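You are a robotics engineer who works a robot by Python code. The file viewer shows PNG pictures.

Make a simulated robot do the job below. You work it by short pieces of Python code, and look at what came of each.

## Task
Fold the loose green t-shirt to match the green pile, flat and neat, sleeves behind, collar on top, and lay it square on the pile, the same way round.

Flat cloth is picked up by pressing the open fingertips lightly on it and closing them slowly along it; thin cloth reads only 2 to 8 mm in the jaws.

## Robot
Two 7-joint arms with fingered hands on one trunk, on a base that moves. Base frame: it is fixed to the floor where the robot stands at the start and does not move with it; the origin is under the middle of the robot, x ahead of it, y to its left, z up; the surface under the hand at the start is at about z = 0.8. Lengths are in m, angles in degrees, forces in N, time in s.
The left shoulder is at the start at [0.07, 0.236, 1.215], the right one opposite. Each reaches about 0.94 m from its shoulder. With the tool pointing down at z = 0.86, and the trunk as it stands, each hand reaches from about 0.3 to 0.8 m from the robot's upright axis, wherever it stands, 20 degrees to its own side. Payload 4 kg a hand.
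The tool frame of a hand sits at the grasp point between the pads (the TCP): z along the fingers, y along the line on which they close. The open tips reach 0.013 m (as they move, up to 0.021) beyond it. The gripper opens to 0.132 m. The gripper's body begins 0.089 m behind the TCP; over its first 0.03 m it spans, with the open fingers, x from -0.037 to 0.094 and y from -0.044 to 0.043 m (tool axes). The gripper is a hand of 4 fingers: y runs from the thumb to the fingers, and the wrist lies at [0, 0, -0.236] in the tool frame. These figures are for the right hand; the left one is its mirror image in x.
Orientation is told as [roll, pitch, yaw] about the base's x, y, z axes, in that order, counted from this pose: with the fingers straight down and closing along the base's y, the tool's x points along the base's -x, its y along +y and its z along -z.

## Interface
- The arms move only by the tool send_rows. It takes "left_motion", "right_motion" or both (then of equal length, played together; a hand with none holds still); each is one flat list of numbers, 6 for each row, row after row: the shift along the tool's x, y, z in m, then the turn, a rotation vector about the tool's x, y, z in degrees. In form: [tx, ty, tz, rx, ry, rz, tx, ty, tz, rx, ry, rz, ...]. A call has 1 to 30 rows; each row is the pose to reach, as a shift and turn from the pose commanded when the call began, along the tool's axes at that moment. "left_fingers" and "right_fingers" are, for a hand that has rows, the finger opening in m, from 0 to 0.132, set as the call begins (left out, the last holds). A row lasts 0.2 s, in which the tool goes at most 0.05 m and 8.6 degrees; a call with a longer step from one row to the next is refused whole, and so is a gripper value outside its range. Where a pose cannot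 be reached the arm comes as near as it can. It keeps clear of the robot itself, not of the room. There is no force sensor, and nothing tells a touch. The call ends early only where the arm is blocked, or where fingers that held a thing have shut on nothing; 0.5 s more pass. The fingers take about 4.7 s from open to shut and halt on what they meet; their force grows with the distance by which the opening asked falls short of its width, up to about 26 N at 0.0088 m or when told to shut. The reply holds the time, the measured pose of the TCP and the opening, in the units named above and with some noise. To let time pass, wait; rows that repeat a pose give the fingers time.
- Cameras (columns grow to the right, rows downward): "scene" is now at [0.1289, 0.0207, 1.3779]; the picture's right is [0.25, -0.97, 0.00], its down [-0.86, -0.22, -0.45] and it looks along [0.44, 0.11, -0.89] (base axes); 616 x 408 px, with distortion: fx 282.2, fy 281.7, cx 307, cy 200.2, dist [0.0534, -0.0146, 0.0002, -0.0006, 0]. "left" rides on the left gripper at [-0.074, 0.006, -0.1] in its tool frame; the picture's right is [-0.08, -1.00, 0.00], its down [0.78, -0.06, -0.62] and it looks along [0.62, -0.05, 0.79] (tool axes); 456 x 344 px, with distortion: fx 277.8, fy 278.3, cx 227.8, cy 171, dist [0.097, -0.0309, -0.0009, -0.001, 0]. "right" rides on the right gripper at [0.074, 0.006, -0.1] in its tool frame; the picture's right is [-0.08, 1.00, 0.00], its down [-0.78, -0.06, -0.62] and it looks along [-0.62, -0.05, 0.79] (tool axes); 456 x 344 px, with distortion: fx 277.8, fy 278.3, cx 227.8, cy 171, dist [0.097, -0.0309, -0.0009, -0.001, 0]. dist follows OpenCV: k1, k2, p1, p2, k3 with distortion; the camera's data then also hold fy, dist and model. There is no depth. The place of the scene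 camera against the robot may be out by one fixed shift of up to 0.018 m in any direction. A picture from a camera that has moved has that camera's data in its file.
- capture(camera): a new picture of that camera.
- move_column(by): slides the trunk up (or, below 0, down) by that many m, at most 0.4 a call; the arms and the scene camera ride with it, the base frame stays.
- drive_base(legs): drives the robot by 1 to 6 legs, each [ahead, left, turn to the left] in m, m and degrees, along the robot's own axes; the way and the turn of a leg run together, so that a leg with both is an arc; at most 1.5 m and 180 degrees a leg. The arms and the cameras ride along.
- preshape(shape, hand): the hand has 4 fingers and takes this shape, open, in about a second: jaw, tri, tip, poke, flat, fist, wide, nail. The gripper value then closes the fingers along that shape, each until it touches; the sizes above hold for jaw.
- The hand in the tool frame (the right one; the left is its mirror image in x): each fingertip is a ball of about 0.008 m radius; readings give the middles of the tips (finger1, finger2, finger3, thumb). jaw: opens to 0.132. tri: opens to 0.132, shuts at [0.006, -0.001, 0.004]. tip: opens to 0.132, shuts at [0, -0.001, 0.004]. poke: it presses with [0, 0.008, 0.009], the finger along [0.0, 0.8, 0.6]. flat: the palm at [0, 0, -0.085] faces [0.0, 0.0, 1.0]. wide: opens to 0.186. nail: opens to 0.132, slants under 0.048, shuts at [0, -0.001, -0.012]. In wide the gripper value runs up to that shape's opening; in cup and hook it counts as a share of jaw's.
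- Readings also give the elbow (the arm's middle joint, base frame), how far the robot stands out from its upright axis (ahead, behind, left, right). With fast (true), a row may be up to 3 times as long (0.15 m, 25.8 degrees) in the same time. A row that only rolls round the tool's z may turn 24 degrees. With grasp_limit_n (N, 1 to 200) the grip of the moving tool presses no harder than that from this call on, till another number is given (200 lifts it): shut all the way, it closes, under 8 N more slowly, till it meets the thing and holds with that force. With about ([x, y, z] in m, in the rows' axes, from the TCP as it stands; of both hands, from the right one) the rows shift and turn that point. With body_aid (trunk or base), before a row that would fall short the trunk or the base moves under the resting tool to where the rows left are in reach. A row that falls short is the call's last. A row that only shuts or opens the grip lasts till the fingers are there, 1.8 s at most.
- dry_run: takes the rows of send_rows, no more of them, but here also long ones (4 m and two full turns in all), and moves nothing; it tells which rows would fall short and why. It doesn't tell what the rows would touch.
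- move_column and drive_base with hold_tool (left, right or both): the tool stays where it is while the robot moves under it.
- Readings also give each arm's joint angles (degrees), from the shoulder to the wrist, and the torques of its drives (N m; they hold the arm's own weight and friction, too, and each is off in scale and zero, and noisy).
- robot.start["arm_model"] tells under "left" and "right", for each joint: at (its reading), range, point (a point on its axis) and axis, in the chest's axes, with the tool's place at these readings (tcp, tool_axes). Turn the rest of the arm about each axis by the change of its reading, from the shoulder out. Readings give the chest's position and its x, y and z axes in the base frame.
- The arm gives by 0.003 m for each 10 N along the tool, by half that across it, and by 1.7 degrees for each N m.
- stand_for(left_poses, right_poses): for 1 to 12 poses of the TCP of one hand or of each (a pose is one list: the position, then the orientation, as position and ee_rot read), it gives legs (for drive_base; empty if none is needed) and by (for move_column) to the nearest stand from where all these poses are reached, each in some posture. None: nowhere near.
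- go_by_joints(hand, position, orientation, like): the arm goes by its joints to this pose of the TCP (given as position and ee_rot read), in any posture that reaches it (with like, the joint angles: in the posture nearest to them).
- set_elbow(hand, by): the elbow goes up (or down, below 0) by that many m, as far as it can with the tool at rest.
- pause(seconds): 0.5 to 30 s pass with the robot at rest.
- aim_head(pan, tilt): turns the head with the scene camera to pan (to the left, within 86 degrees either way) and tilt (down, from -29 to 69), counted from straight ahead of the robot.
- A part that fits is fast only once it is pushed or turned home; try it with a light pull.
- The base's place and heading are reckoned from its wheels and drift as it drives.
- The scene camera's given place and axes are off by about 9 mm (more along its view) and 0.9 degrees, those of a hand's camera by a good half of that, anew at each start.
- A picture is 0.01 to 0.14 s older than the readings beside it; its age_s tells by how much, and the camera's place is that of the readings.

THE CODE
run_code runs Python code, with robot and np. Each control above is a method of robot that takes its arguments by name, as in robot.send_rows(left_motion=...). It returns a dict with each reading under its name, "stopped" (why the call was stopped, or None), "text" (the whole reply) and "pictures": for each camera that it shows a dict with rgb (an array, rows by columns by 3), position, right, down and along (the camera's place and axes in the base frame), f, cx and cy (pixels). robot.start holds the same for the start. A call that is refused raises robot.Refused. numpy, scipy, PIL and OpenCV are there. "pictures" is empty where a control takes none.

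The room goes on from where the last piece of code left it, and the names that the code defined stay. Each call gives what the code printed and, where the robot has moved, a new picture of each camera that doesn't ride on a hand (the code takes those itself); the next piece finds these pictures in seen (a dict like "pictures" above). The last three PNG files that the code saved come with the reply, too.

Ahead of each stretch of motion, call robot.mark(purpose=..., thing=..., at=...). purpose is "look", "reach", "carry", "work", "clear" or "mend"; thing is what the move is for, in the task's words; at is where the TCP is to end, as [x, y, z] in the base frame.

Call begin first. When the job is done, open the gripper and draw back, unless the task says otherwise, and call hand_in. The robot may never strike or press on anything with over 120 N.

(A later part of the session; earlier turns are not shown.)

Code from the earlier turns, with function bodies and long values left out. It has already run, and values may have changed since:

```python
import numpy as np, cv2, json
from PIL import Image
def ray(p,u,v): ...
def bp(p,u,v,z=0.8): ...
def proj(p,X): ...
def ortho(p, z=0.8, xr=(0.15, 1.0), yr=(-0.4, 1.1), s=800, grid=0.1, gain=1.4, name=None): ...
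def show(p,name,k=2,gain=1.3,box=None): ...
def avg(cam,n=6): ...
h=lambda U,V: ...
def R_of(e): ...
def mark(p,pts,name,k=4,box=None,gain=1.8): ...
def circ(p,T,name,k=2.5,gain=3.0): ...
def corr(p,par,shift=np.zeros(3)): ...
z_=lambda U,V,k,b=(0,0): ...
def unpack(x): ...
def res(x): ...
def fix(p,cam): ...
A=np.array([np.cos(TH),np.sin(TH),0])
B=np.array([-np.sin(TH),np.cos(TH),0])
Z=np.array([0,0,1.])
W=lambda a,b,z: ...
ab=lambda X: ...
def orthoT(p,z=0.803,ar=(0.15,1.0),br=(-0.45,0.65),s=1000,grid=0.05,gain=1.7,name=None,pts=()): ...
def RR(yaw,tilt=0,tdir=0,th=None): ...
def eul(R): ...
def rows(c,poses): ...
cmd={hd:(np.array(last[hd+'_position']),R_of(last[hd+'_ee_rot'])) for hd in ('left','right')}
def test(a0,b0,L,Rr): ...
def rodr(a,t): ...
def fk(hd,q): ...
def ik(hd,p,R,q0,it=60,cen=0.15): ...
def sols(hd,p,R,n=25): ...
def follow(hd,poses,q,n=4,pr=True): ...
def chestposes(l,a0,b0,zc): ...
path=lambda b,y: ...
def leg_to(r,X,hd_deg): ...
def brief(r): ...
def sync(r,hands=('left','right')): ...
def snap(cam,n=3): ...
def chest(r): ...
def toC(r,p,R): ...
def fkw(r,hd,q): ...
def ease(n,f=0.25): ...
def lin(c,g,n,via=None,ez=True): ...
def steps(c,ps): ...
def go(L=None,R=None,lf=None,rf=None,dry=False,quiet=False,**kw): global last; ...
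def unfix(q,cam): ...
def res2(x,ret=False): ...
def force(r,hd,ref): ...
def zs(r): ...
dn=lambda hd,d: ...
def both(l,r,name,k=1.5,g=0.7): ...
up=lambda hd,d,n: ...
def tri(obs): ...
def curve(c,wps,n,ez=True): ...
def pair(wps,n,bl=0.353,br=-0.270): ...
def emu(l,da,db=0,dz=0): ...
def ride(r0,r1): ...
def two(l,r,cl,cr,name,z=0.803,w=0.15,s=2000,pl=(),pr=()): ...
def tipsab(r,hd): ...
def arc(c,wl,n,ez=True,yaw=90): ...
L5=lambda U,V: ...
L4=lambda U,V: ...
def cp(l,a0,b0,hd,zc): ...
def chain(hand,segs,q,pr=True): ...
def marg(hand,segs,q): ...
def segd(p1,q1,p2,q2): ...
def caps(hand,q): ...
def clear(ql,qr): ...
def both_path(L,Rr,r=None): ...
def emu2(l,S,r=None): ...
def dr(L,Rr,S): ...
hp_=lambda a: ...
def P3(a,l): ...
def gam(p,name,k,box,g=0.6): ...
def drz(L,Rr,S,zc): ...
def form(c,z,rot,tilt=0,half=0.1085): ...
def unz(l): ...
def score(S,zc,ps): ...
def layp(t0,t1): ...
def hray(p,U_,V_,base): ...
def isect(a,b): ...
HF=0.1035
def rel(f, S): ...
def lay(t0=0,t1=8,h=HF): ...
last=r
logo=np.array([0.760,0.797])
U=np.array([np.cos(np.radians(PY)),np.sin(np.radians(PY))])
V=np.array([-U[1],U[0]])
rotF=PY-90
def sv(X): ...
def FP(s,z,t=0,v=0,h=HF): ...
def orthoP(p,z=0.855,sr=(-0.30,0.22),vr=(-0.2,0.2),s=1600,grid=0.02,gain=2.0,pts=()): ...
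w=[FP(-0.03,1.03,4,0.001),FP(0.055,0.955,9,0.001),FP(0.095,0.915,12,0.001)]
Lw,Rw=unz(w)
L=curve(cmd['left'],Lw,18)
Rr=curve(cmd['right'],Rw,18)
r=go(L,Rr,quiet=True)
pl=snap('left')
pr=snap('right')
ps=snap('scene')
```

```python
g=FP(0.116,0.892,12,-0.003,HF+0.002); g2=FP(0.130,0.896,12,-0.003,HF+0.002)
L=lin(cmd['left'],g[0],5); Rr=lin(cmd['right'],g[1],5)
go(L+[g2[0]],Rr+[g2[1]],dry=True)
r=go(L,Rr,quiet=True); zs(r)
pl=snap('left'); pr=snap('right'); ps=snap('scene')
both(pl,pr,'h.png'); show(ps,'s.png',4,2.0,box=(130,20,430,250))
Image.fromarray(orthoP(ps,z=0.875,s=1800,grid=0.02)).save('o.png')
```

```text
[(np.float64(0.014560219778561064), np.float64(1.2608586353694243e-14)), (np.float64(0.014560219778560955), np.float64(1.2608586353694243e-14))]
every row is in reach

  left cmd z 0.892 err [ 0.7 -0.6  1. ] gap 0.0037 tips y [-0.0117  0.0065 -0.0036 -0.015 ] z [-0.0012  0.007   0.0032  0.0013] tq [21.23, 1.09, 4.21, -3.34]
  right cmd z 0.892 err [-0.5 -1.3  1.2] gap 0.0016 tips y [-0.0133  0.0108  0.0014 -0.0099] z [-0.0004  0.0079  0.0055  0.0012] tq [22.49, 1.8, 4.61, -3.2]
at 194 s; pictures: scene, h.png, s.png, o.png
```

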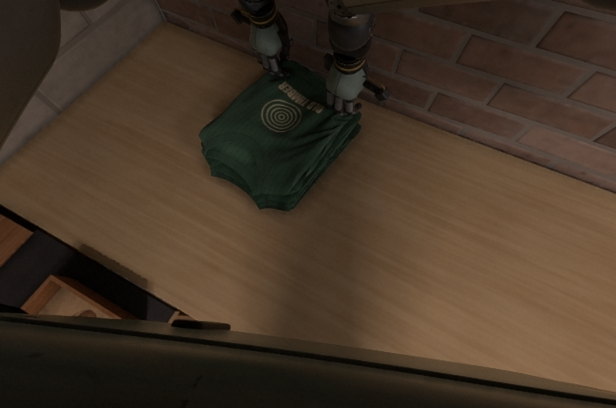

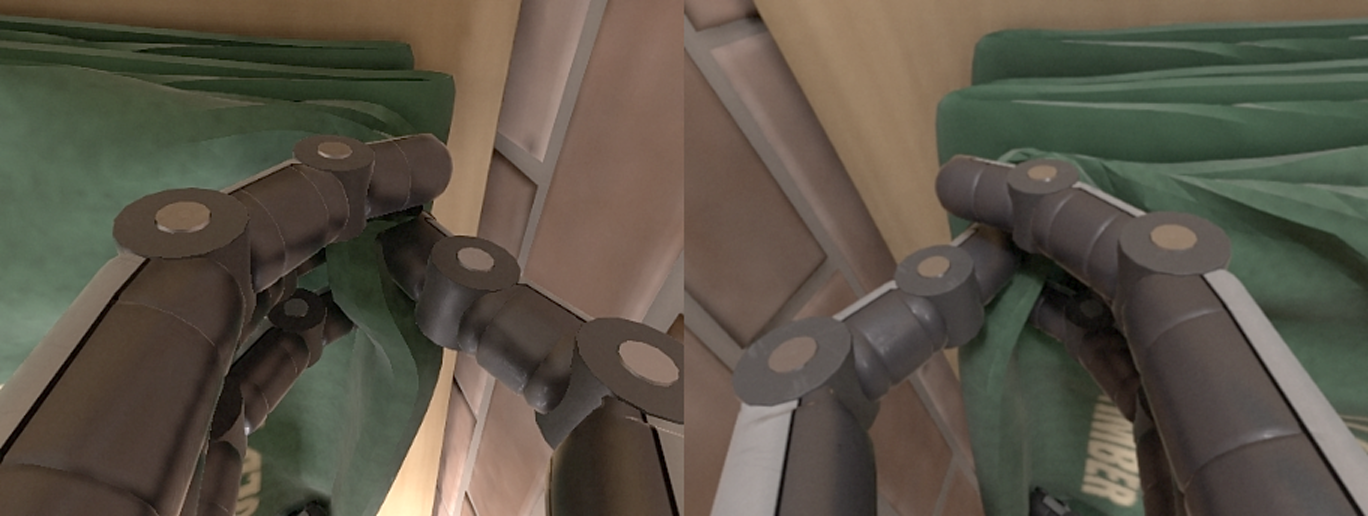

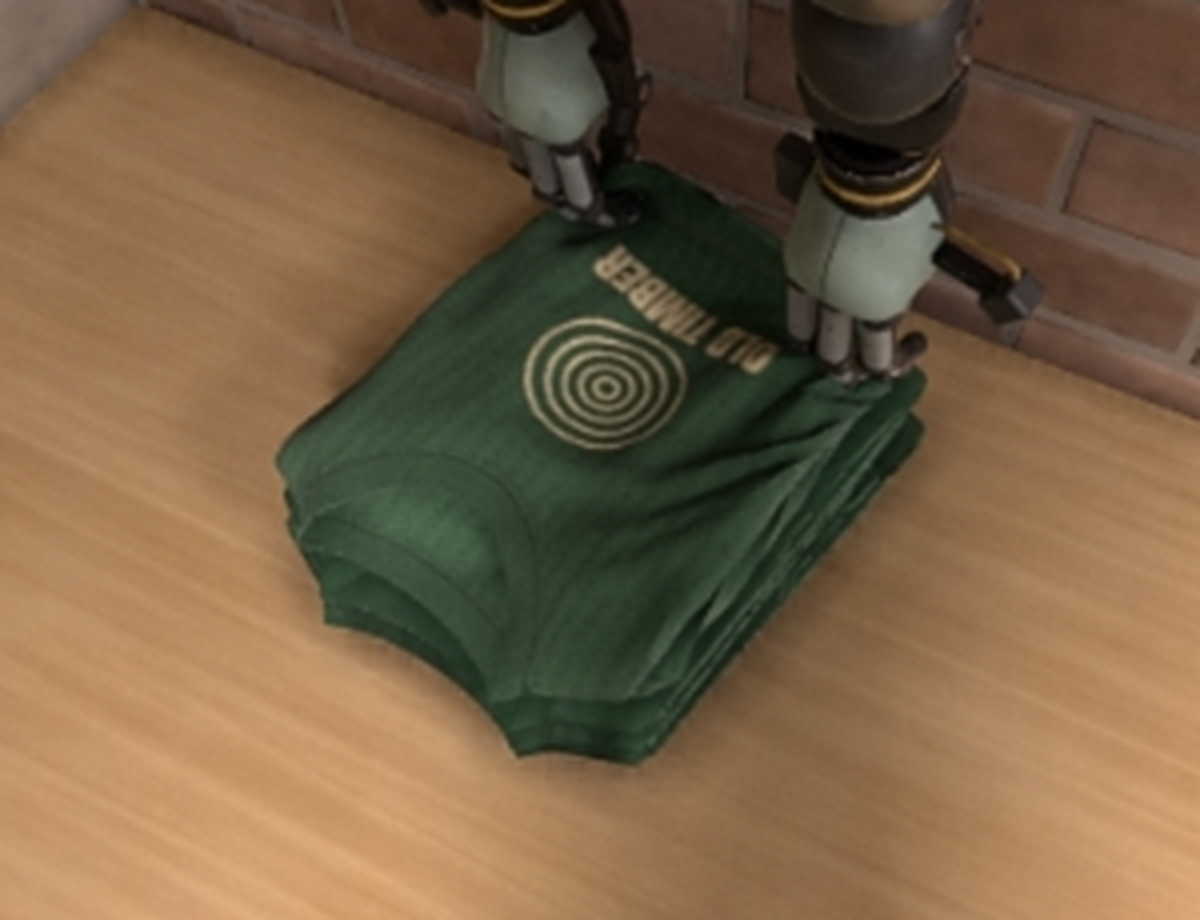

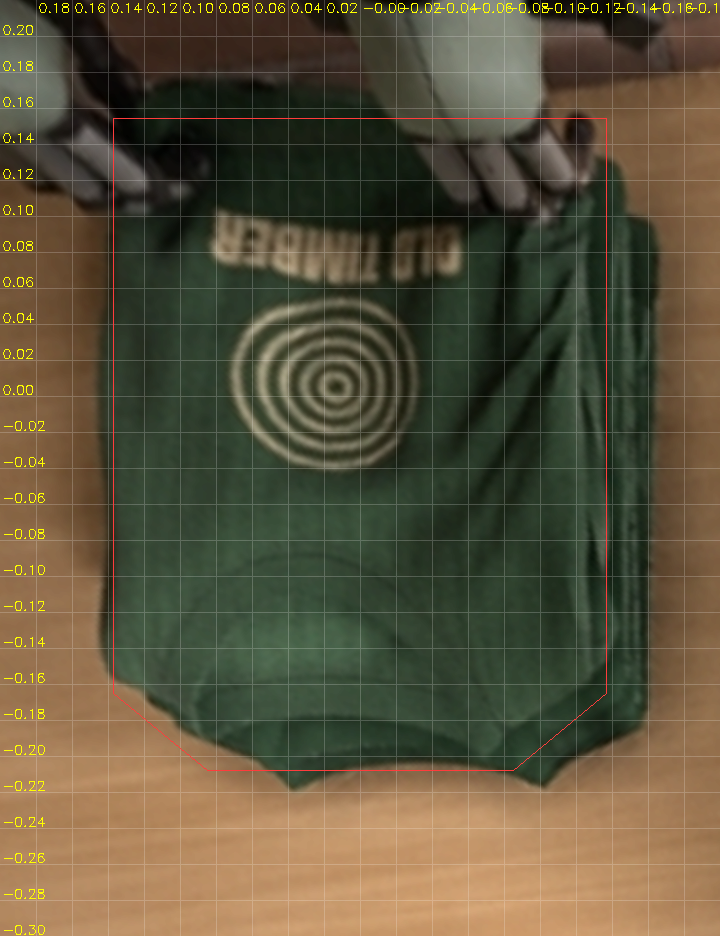

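```python
robot.mark(purpose='clear',thing='folded green t-shirt on the green pile',at=list(W(*(logo+0.12*U),0.90)))
g2=FP(0.122,0.897,12,-0.003,HF+0.002)
L=[cmd['left']]*3+lin(cmd['left'],g2[0],5); Rr=[cmd['right']]*3+lin(cmd['right'],g2[1],5)
r=go(L,Rr,lf=0.034,rf=0.034,quiet=True); zs(r)
pl=snap('left'); pr=snap('right'); ps=snap('scene')
both(pl,pr,'h.png'); show(ps,'s.png',4,2.0,box=(130,20,430,250))
```

```text
left cmd z 0.897 err [ 0.  -0.2  1. ] gap 0.0347 tips y [ 0.0252  0.0251  0.0249 -0.0277] z [0.0062 0.0044 0.0061 0.0031] tq [20.72, 0.45, 4.32, -3.13]
  right cmd z 0.897 err [ 0.4 -1.3  0.1] gap 0.0338 tips y [ 0.0247  0.0257  0.0255 -0.027 ] z [0.0046 0.0058 0.0051 0.0044] tq [22.33, 1.0, 5.8, -3.12]
at 198 s; pictures: scene, h.png, s.png
```

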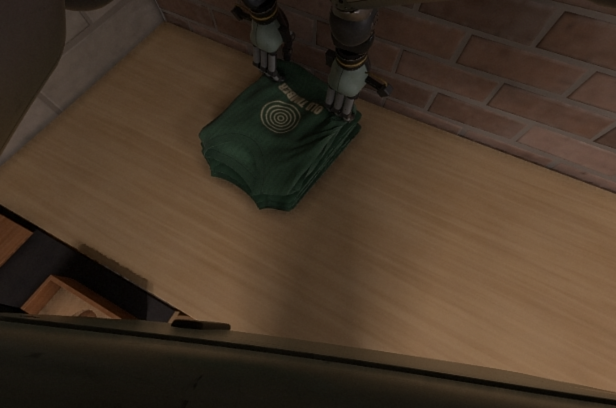

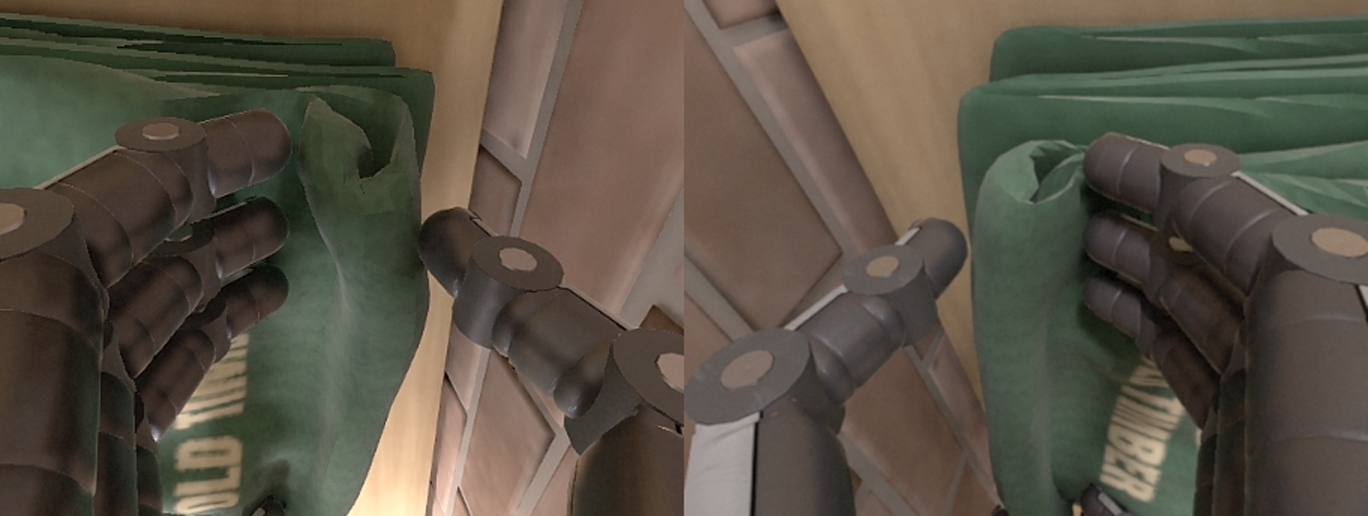

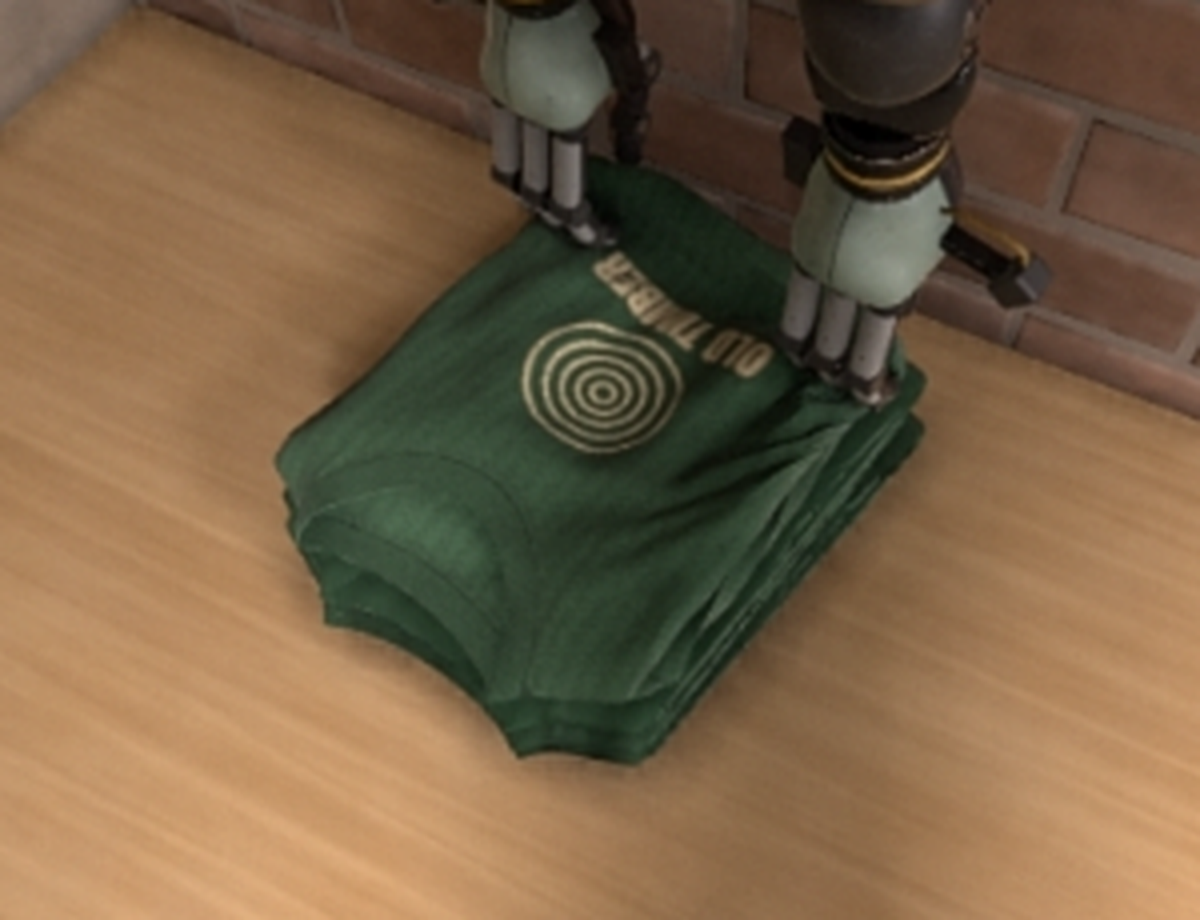

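```python
pl0,pr0,ps0=pl,pr,ps
g3=FP(0.105,0.97,12,-0.003,HF+0.002)
robot.mark(purpose='clear',thing='folded green t-shirt on the green pile',at=list(W(*(logo+0.105*U),0.97)))
vl,vr=FP(0.122,0.94,12,-0.003,HF+0.002)
L=lin(cmd['left'],g3[0],6,via=vl[0]); Rr=lin(cmd['right'],g3[1],6,via=vr[0])
go(L,Rr,dry=True)
r=go(L,Rr,quiet=True); zs(r)
pl=snap('left'); pr=snap('right'); ps=snap('scene')
both(pl,pr,'h.png'); show(ps,'s.png',4,2.0,box=(130,20,430,250))
Image.fromarray(orthoP(ps,z=0.875,s=1800,grid=0.02)).save('o.png')
```

```text
[(np.float64(0.015650952288196008), np.float64(1.771610245441283e-15)), (np.float64(0.01565095228819602), np.float64(1.771610245441283e-15))]
every row is in reach

  left cmd z 0.97 err [-0.6 -0.4  0.8] gap 0.0347 tips y [ 0.0252  0.0251  0.0249 -0.0277] z [0.0062 0.0044 0.0061 0.0031] tq [20.54, 0.86, 5.51, -2.79]
  right cmd z 0.97 err [ 0.1 -1.7  0.4] gap 0.0338 tips y [ 0.0247  0.0257  0.0255 -0.027 ] z [0.0046 0.0058 0.0051 0.0044] tq [22.14, 1.14, 6.95, -3.32]
at 200 s; pictures: scene, h.png, s.png, o.png
```

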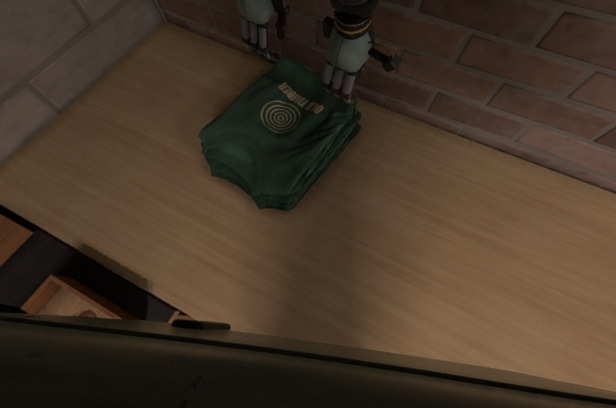

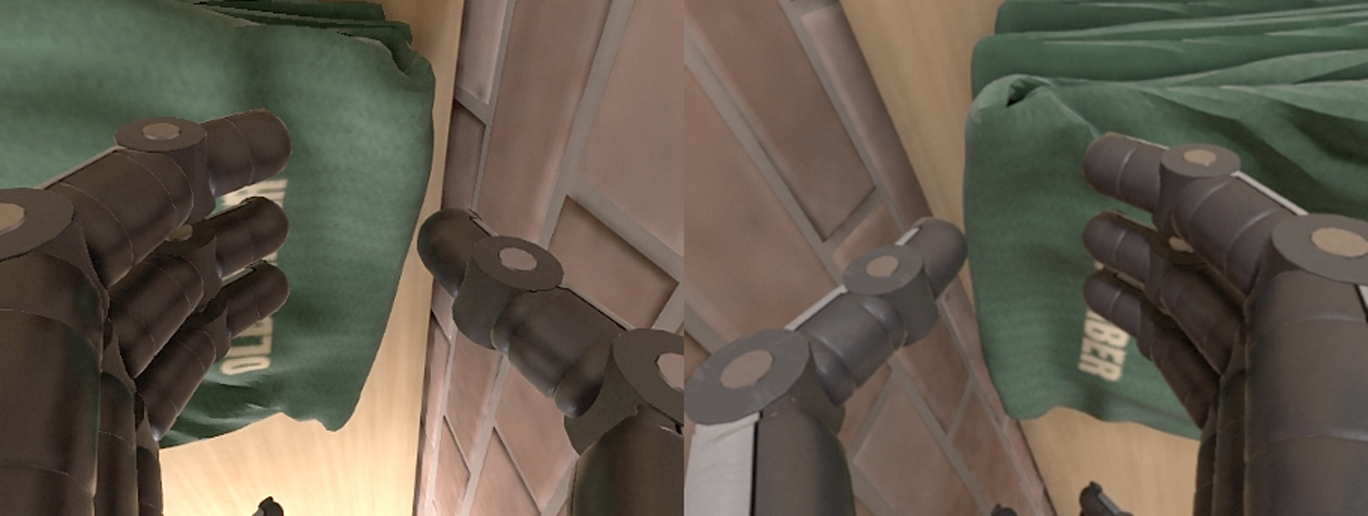

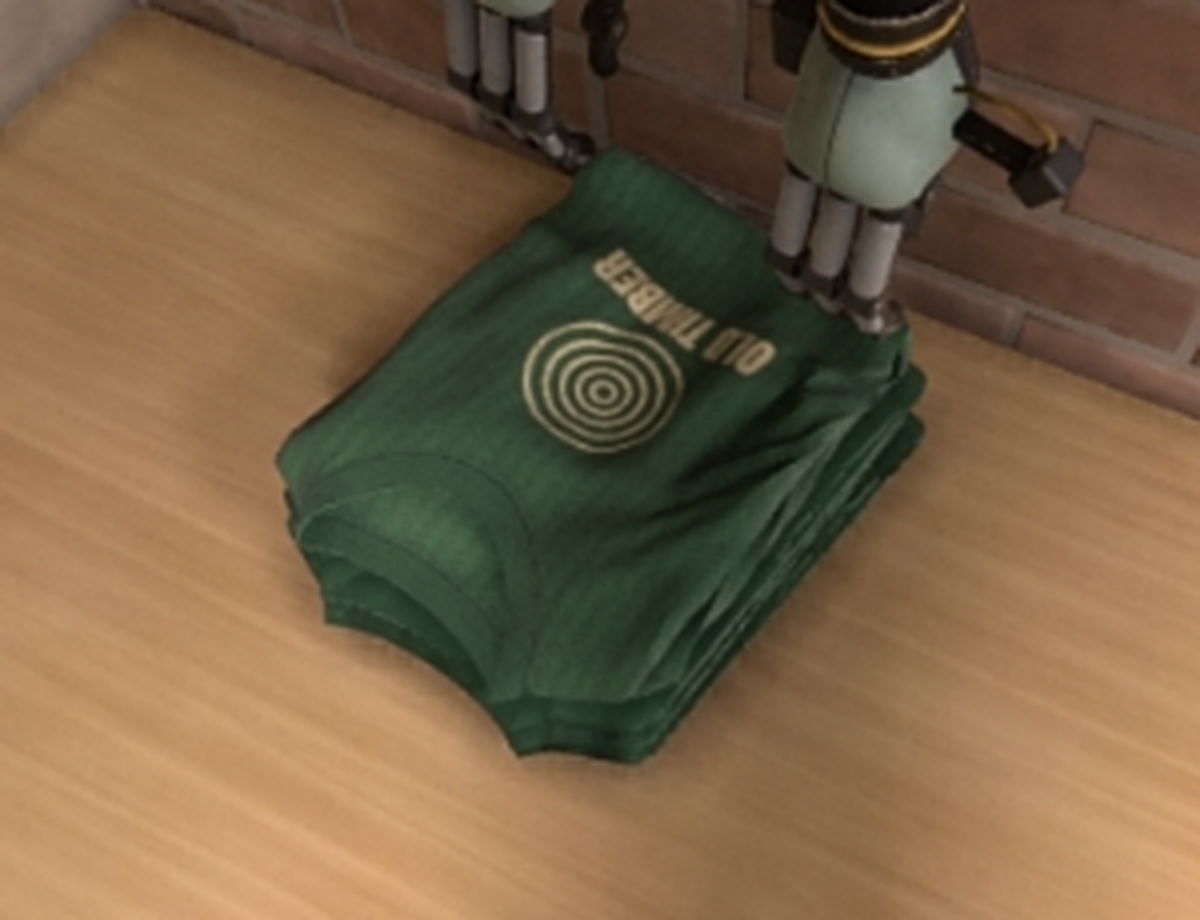

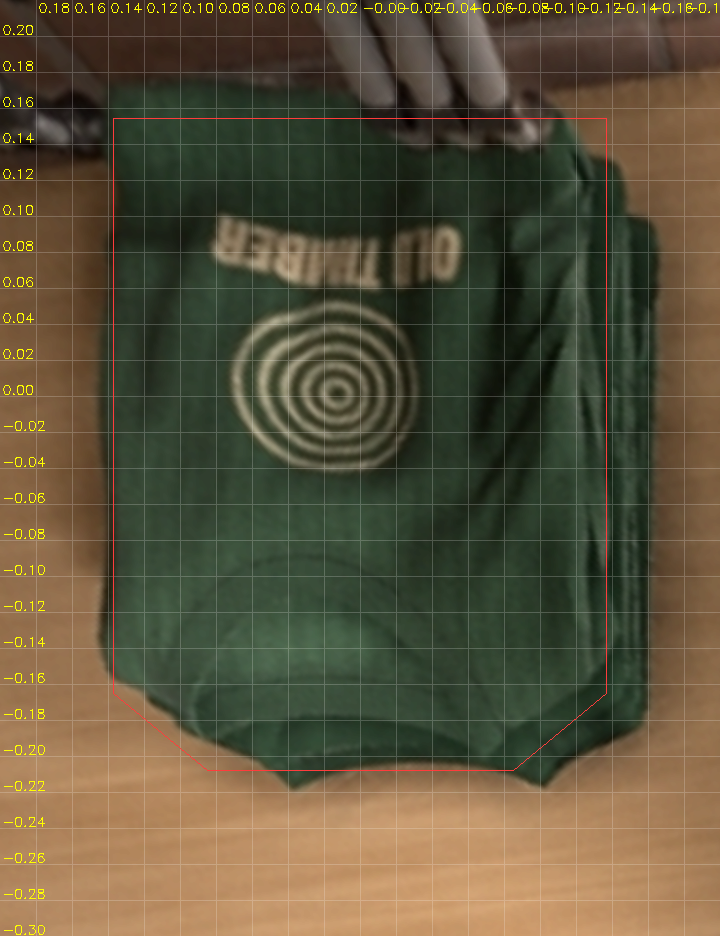

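```python
pl1,pr1,ps1=snap('left',6),snap('right',6),snap('scene',8)
def up(p,name,k,box=None,g=0.75,gain=1.3):
    a=p['rgb']
    if box: a=a[box[1]:box[3],box[0]:box[2]]
    a=np.clip((a/255.)**g*255*gain,0,255).astype(np.uint8)
    Image.fromarray(cv2.resize(a,None,fx=k,fy=k,interpolation=cv2.INTER_CUBIC)).save(name)
up(pl1,'l.png',3); up(pr1,'r.png',3); up(ps1,'s.png',6,(185,40,385,220),0.7,1.8)
```

```text
at 200 s; pictures: l.png, r.png, s.png
```

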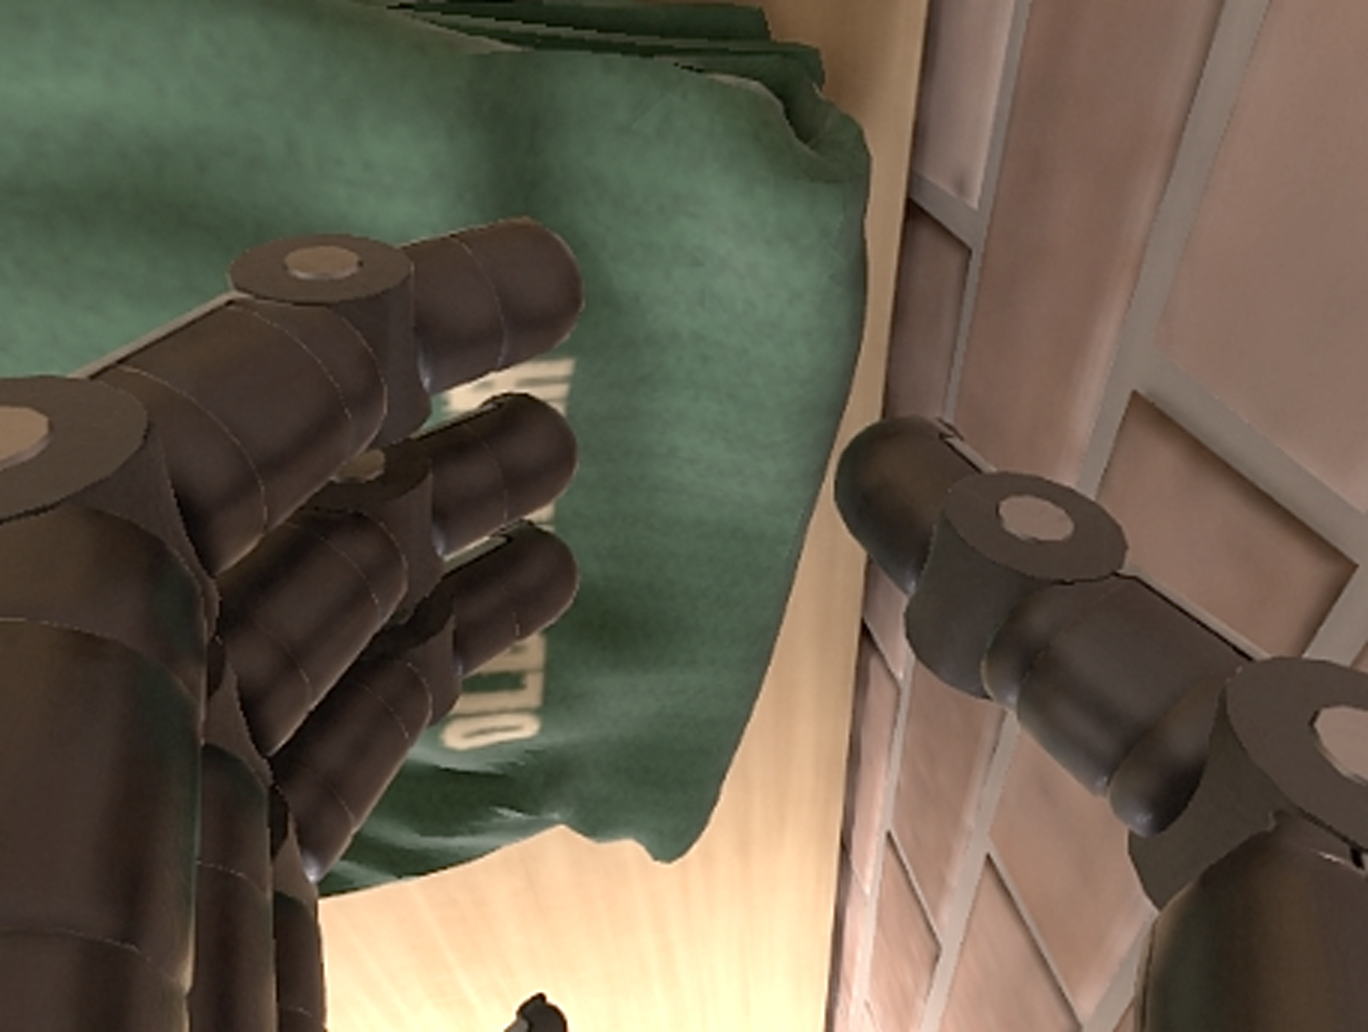

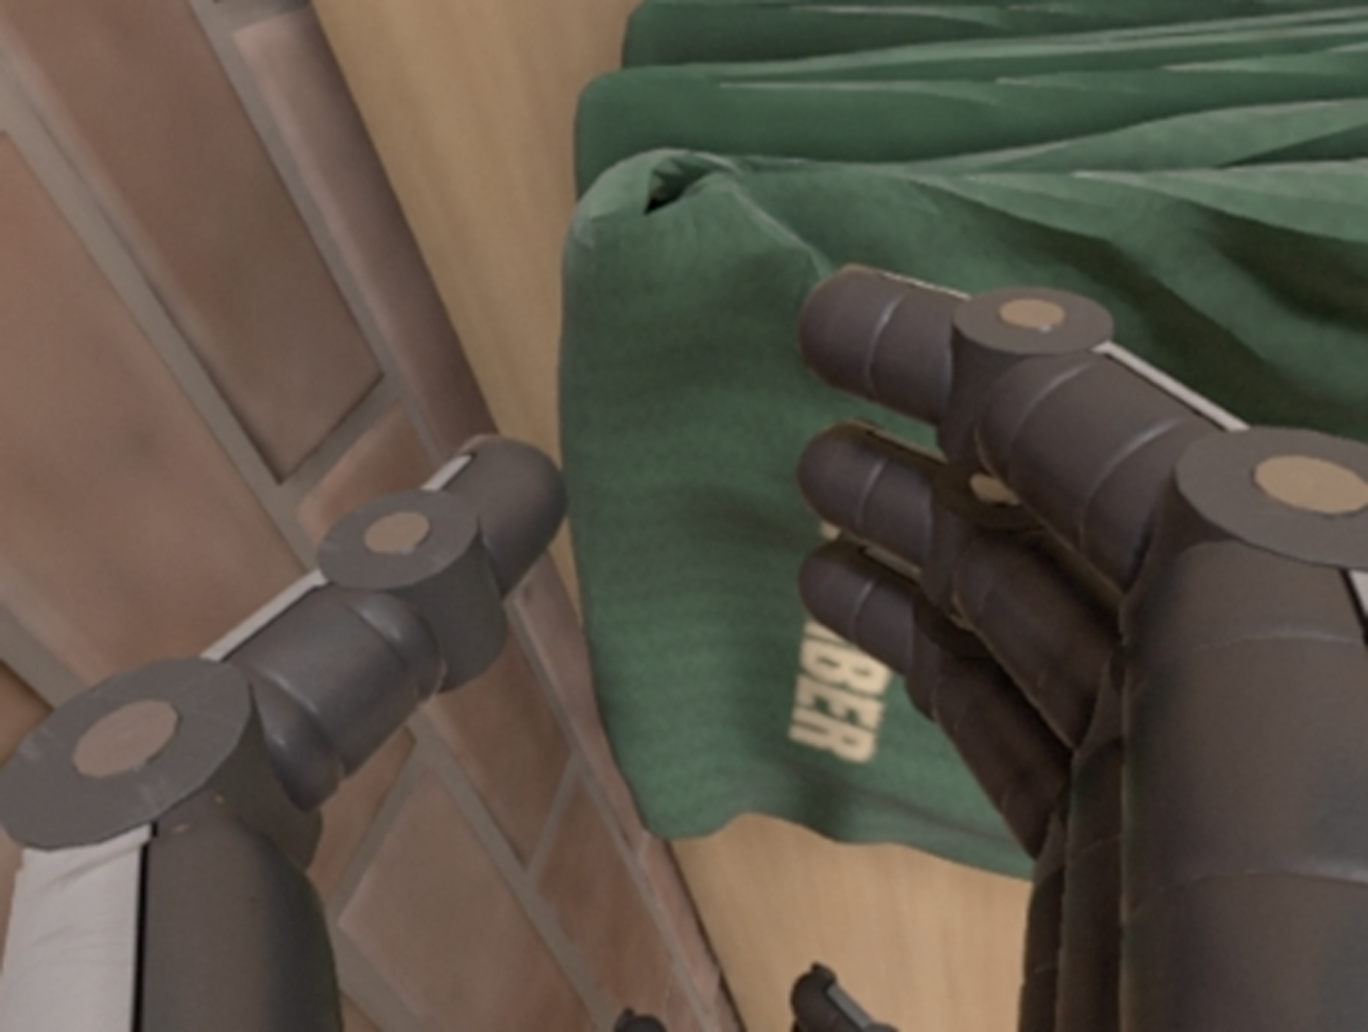

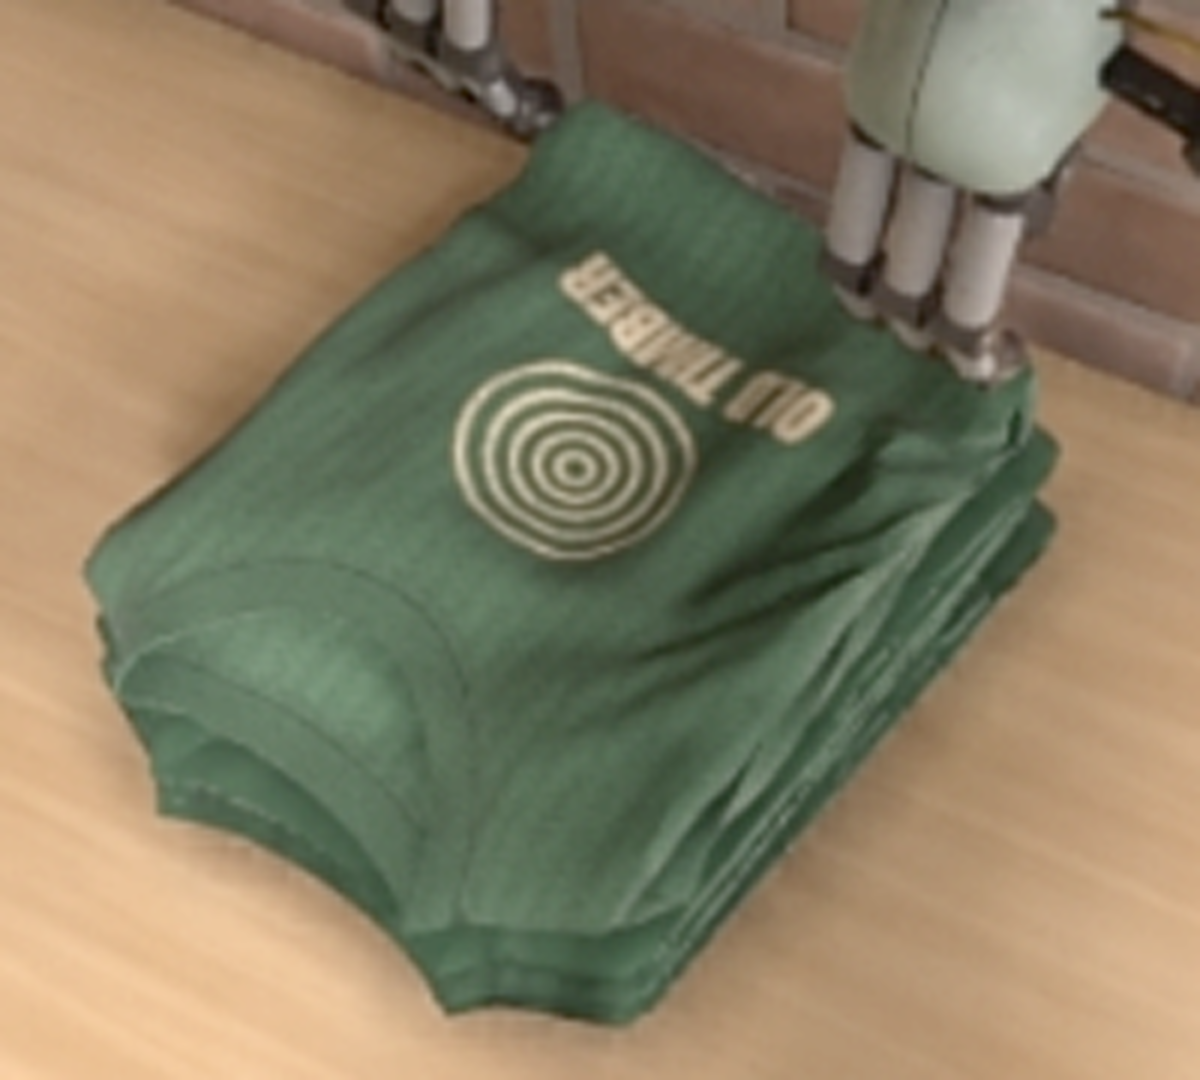

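```python
S_=lambda x,y:(ps1,(185+x/6-0.42,40+y/6-0.42)); L_=lambda x,y:(pl1,(x/3-0.33,y/3-0.33)); R_=lambda x,y:(pr1,(x/3-0.33,y/3-0.33))
def t3(n,*o):
    X,res=tri(o); print(n,sv(W(*X)),res)
t3('O far',S_(830,402),L_(535,735))
t3('O near',S_(793,440),L_(445,742))
t3('R far',S_(600,252),R_(790,738))
t3('R near',S_(562,283),R_(868,762))
t3('nose right top',S_(1028,368),L_(668,862),R_(583,240))
t3('nose right top LR',L_(668,862),R_(583,240))
t3('nose left top',S_(585,103),L_(850,178),R_(660,838))
t3('nose left top LR',L_(850,178),R_(660,838))
t3('pile far right top',S_(1058,452),R_(582,85))
t3('pile far right low',S_(1055,515),R_(632,8))
t3('nose right hole',S_(1015,425),R_(655,208))
t3('nose right bottom',S_(1030,440),R_(660,150))
```

```text
O far [ 0.083  -0.0577  0.887 ] [0.0, 0.0]
O near [ 0.0566 -0.0572  0.887 ] [0.0013, 0.0013]
R far [0.1013 0.0774 0.874 ] [0.0006, 0.0006]
R near [0.0722 0.0754 0.881 ] [0.0002, 0.0002]
nose right top [ 0.1336 -0.121   0.903 ] [0.0018, 0.0057, 0.007]
nose right top LR [ 0.1339 -0.123   0.903 ] [0.0063, 0.0063]
nose left top [0.1489 0.1191 0.897 ] [0.0012, 0.0011, 0.0005]
nose left top LR [0.1491 0.1181 0.897 ] [0.0005, 0.0005]
pile far right top [ 0.1589 -0.1329  0.835 ] [0.0017, 0.0017]
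pile far right low [ 0.1516 -0.1433  0.808 ] [0.0029, 0.0029]
nose right hole [ 0.1339 -0.1169  0.868 ] [0.0016, 0.0016]
nose right bottom [ 0.1326 -0.1273  0.866 ] [0.0001, 0.0001]
at 200 s; pictures: none, as the robot has not moved
```

```python
for o in (L_(925,0),L_(880,420),L_(828,1030),R_(310,0),R_(490,420),R_(720,985)):
    print(ab(bp(o[0],*o[1],0.80)).round(3))
def HP(s,v,z,t): return (W(*(logo+s*U+v*V),z),RR(180+rotF,t,rotF+90))
for t in (12,16,20):
    Lw=[HP(0.132,0.088,0.92,t),HP(0.143,0.092,0.87,t)]; Rw=[HP(0.125,-0.092,0.92,t),HP(0.14,-0.105,0.87,t)]
    go(Lw,Rw,dry=True)
print(both_path(Lw,Rw), ab(Lw[1][0]))
# thumb knuckle in the left camera (disc centre) when the hand was shut and now
print(last['left_fingertips'])
```

```text
[0.985 0.896 0.8  ]
[0.982 0.757 0.8  ]
[0.969 0.138 0.8  ]
[0.982 0.607 0.8  ]
[0.986 0.751 0.8  ]
[1.001 1.251 0.8  ]
[(np.float64(0.05864511914899652), np.float64(6.188096406199879e-15)), (np.float64(0.05632273075766108), np.float64(6.188096406199879e-15))]
every row is in reach

[(np.float64(0.05864511914899652), np.float64(3.999999999999995)), (np.float64(0.05632273075766108), np.float64(3.999999999999995))]
every row is in reach

[(np.float64(0.05864511914899652), np.float64(7.999999999999997)), (np.float64(0.05632273075766108), np.float64(7.999999999999997))]
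every row is in reach

([np.float64(0.081), np.float64(0.095)], array([  86.,   11., -118.,   45.,  -46.,   13.,  -76.]), array([  92.,   -4., -124.,   61.,  -63.,   -2.,    7.])) [0.9165726  0.86331757 0.87      ]
[[-0.0236, 0.0252, 0.0062], [0.0003, 0.0251, 0.0044], [0.0233, 0.0249, 0.0061], [-0.0001, -0.0277, 0.0031]]
at 200 s; pictures: scene
```

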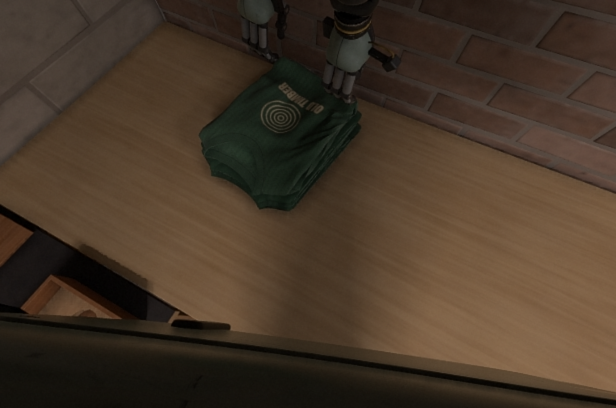

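```python
robot.mark(purpose='work',thing='green t-shirt, pat its fold flat on the pile',at=list(W(*(logo+0.138*U),0.872)))
Lw=[HP(0.126,0.088,0.93,15),HP(0.133,0.088,0.895,16),HP(0.141,0.091,0.872,16)]
Rw=[HP(0.118,-0.092,0.93,15),HP(0.125,-0.093,0.895,16),HP(0.136,-0.105,0.872,16)]
L=lin(cmd['left'],Lw[0],6,ez=False)+curve(Lw[0],Lw[1:],7,ez=False); Rr=lin(cmd['right'],Rw[0],6,ez=False)+curve(Rw[0],Rw[1:],7,ez=False)
r=go(L,Rr,lf=0.004,rf=0.004,quiet=True); zs(r)
pl=snap('left'); pr=snap('right'); ps=snap('scene')
both(pl,pr,'h.png'); up(ps,'s.png',6,(185,40,385,220),0.7,1.8)
```

```text
left cmd z 0.872 err [-2.  -0.9  5.6] gap 0.0046 tips y [ 0.0084  0.009   0.0096 -0.0109] z [0.0052 0.0047 0.004  0.003 ] tq [17.27, 0.48, 2.78, -2.92]
  right cmd z 0.872 err [-2.3  1.5  5.5] gap 0.0039 tips y [ 0.0087  0.0083  0.0091 -0.012 ] z [0.0048 0.0046 0.0048 0.0038] tq [16.93, 2.41, 0.75, -3.12]
at 203 s; pictures: scene, h.png, s.png
```

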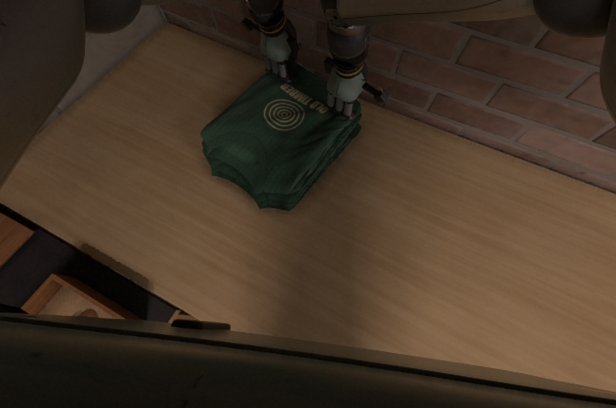

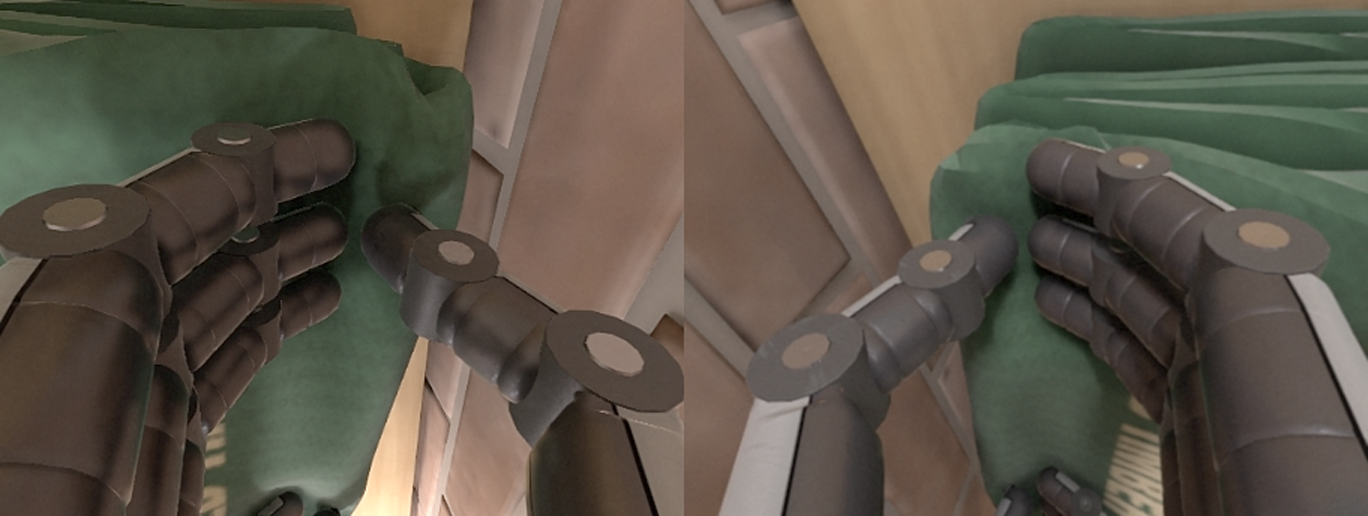

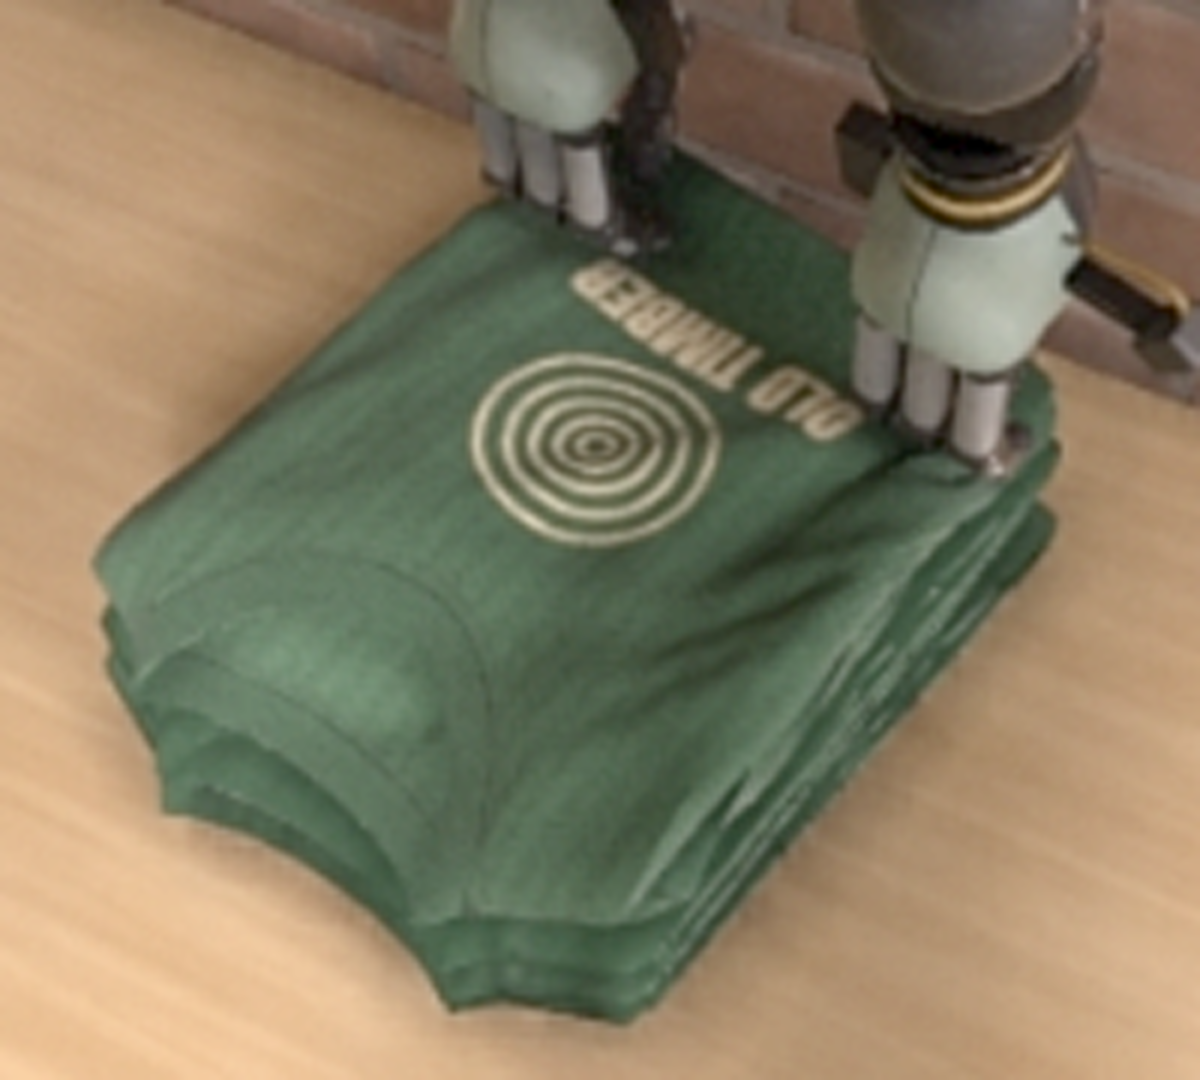

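```python
robot.mark(purpose='clear',thing='green t-shirt on the green pile',at=list(W(*(logo+0.10*U),0.99)))
gl=HP(0.10,0.10,0.99,14); gr=HP(0.10,-0.115,0.99,14)
L=lin(cmd['left'],gl,8,via=HP(0.141,0.091,0.95,0)[0]); Rr=lin(cmd['right'],gr,8,via=HP(0.136,-0.105,0.95,0)[0])
go(L,Rr,dry=True)
r=go(L,Rr,quiet=True); zs(r)
pl1,pr1,ps1=snap('left',6),snap('right',6),snap('scene',8)
up(pl1,'l.png',3); up(pr1,'r.png',3); up(ps1,'s.png',6,(185,40,385,220),0.7,1.8)
```

```text
[(np.float64(0.02080535925575243), np.float64(0.28571428571428903)), (np.float64(0.020790700513011476), np.float64(0.28571428571428903))]
every row is in reach

  left cmd z 0.99 err [-0.8 -0.3  0.8] gap 0.0041 tips y [ 0.0099  0.0108  0.0103 -0.011 ] z [0.0059 0.0059 0.0058 0.0034] tq [19.38, 0.07, 6.17, -2.94]
  right cmd z 0.99 err [-0.2 -1.9  0.3] gap 0.0032 tips y [ 0.0102  0.0101  0.011  -0.0108] z [0.006  0.0067 0.0041 0.004 ] tq [20.82, 1.13, 6.42, -2.34]
at 205 s; pictures: scene, l.png, r.png, s.png
```

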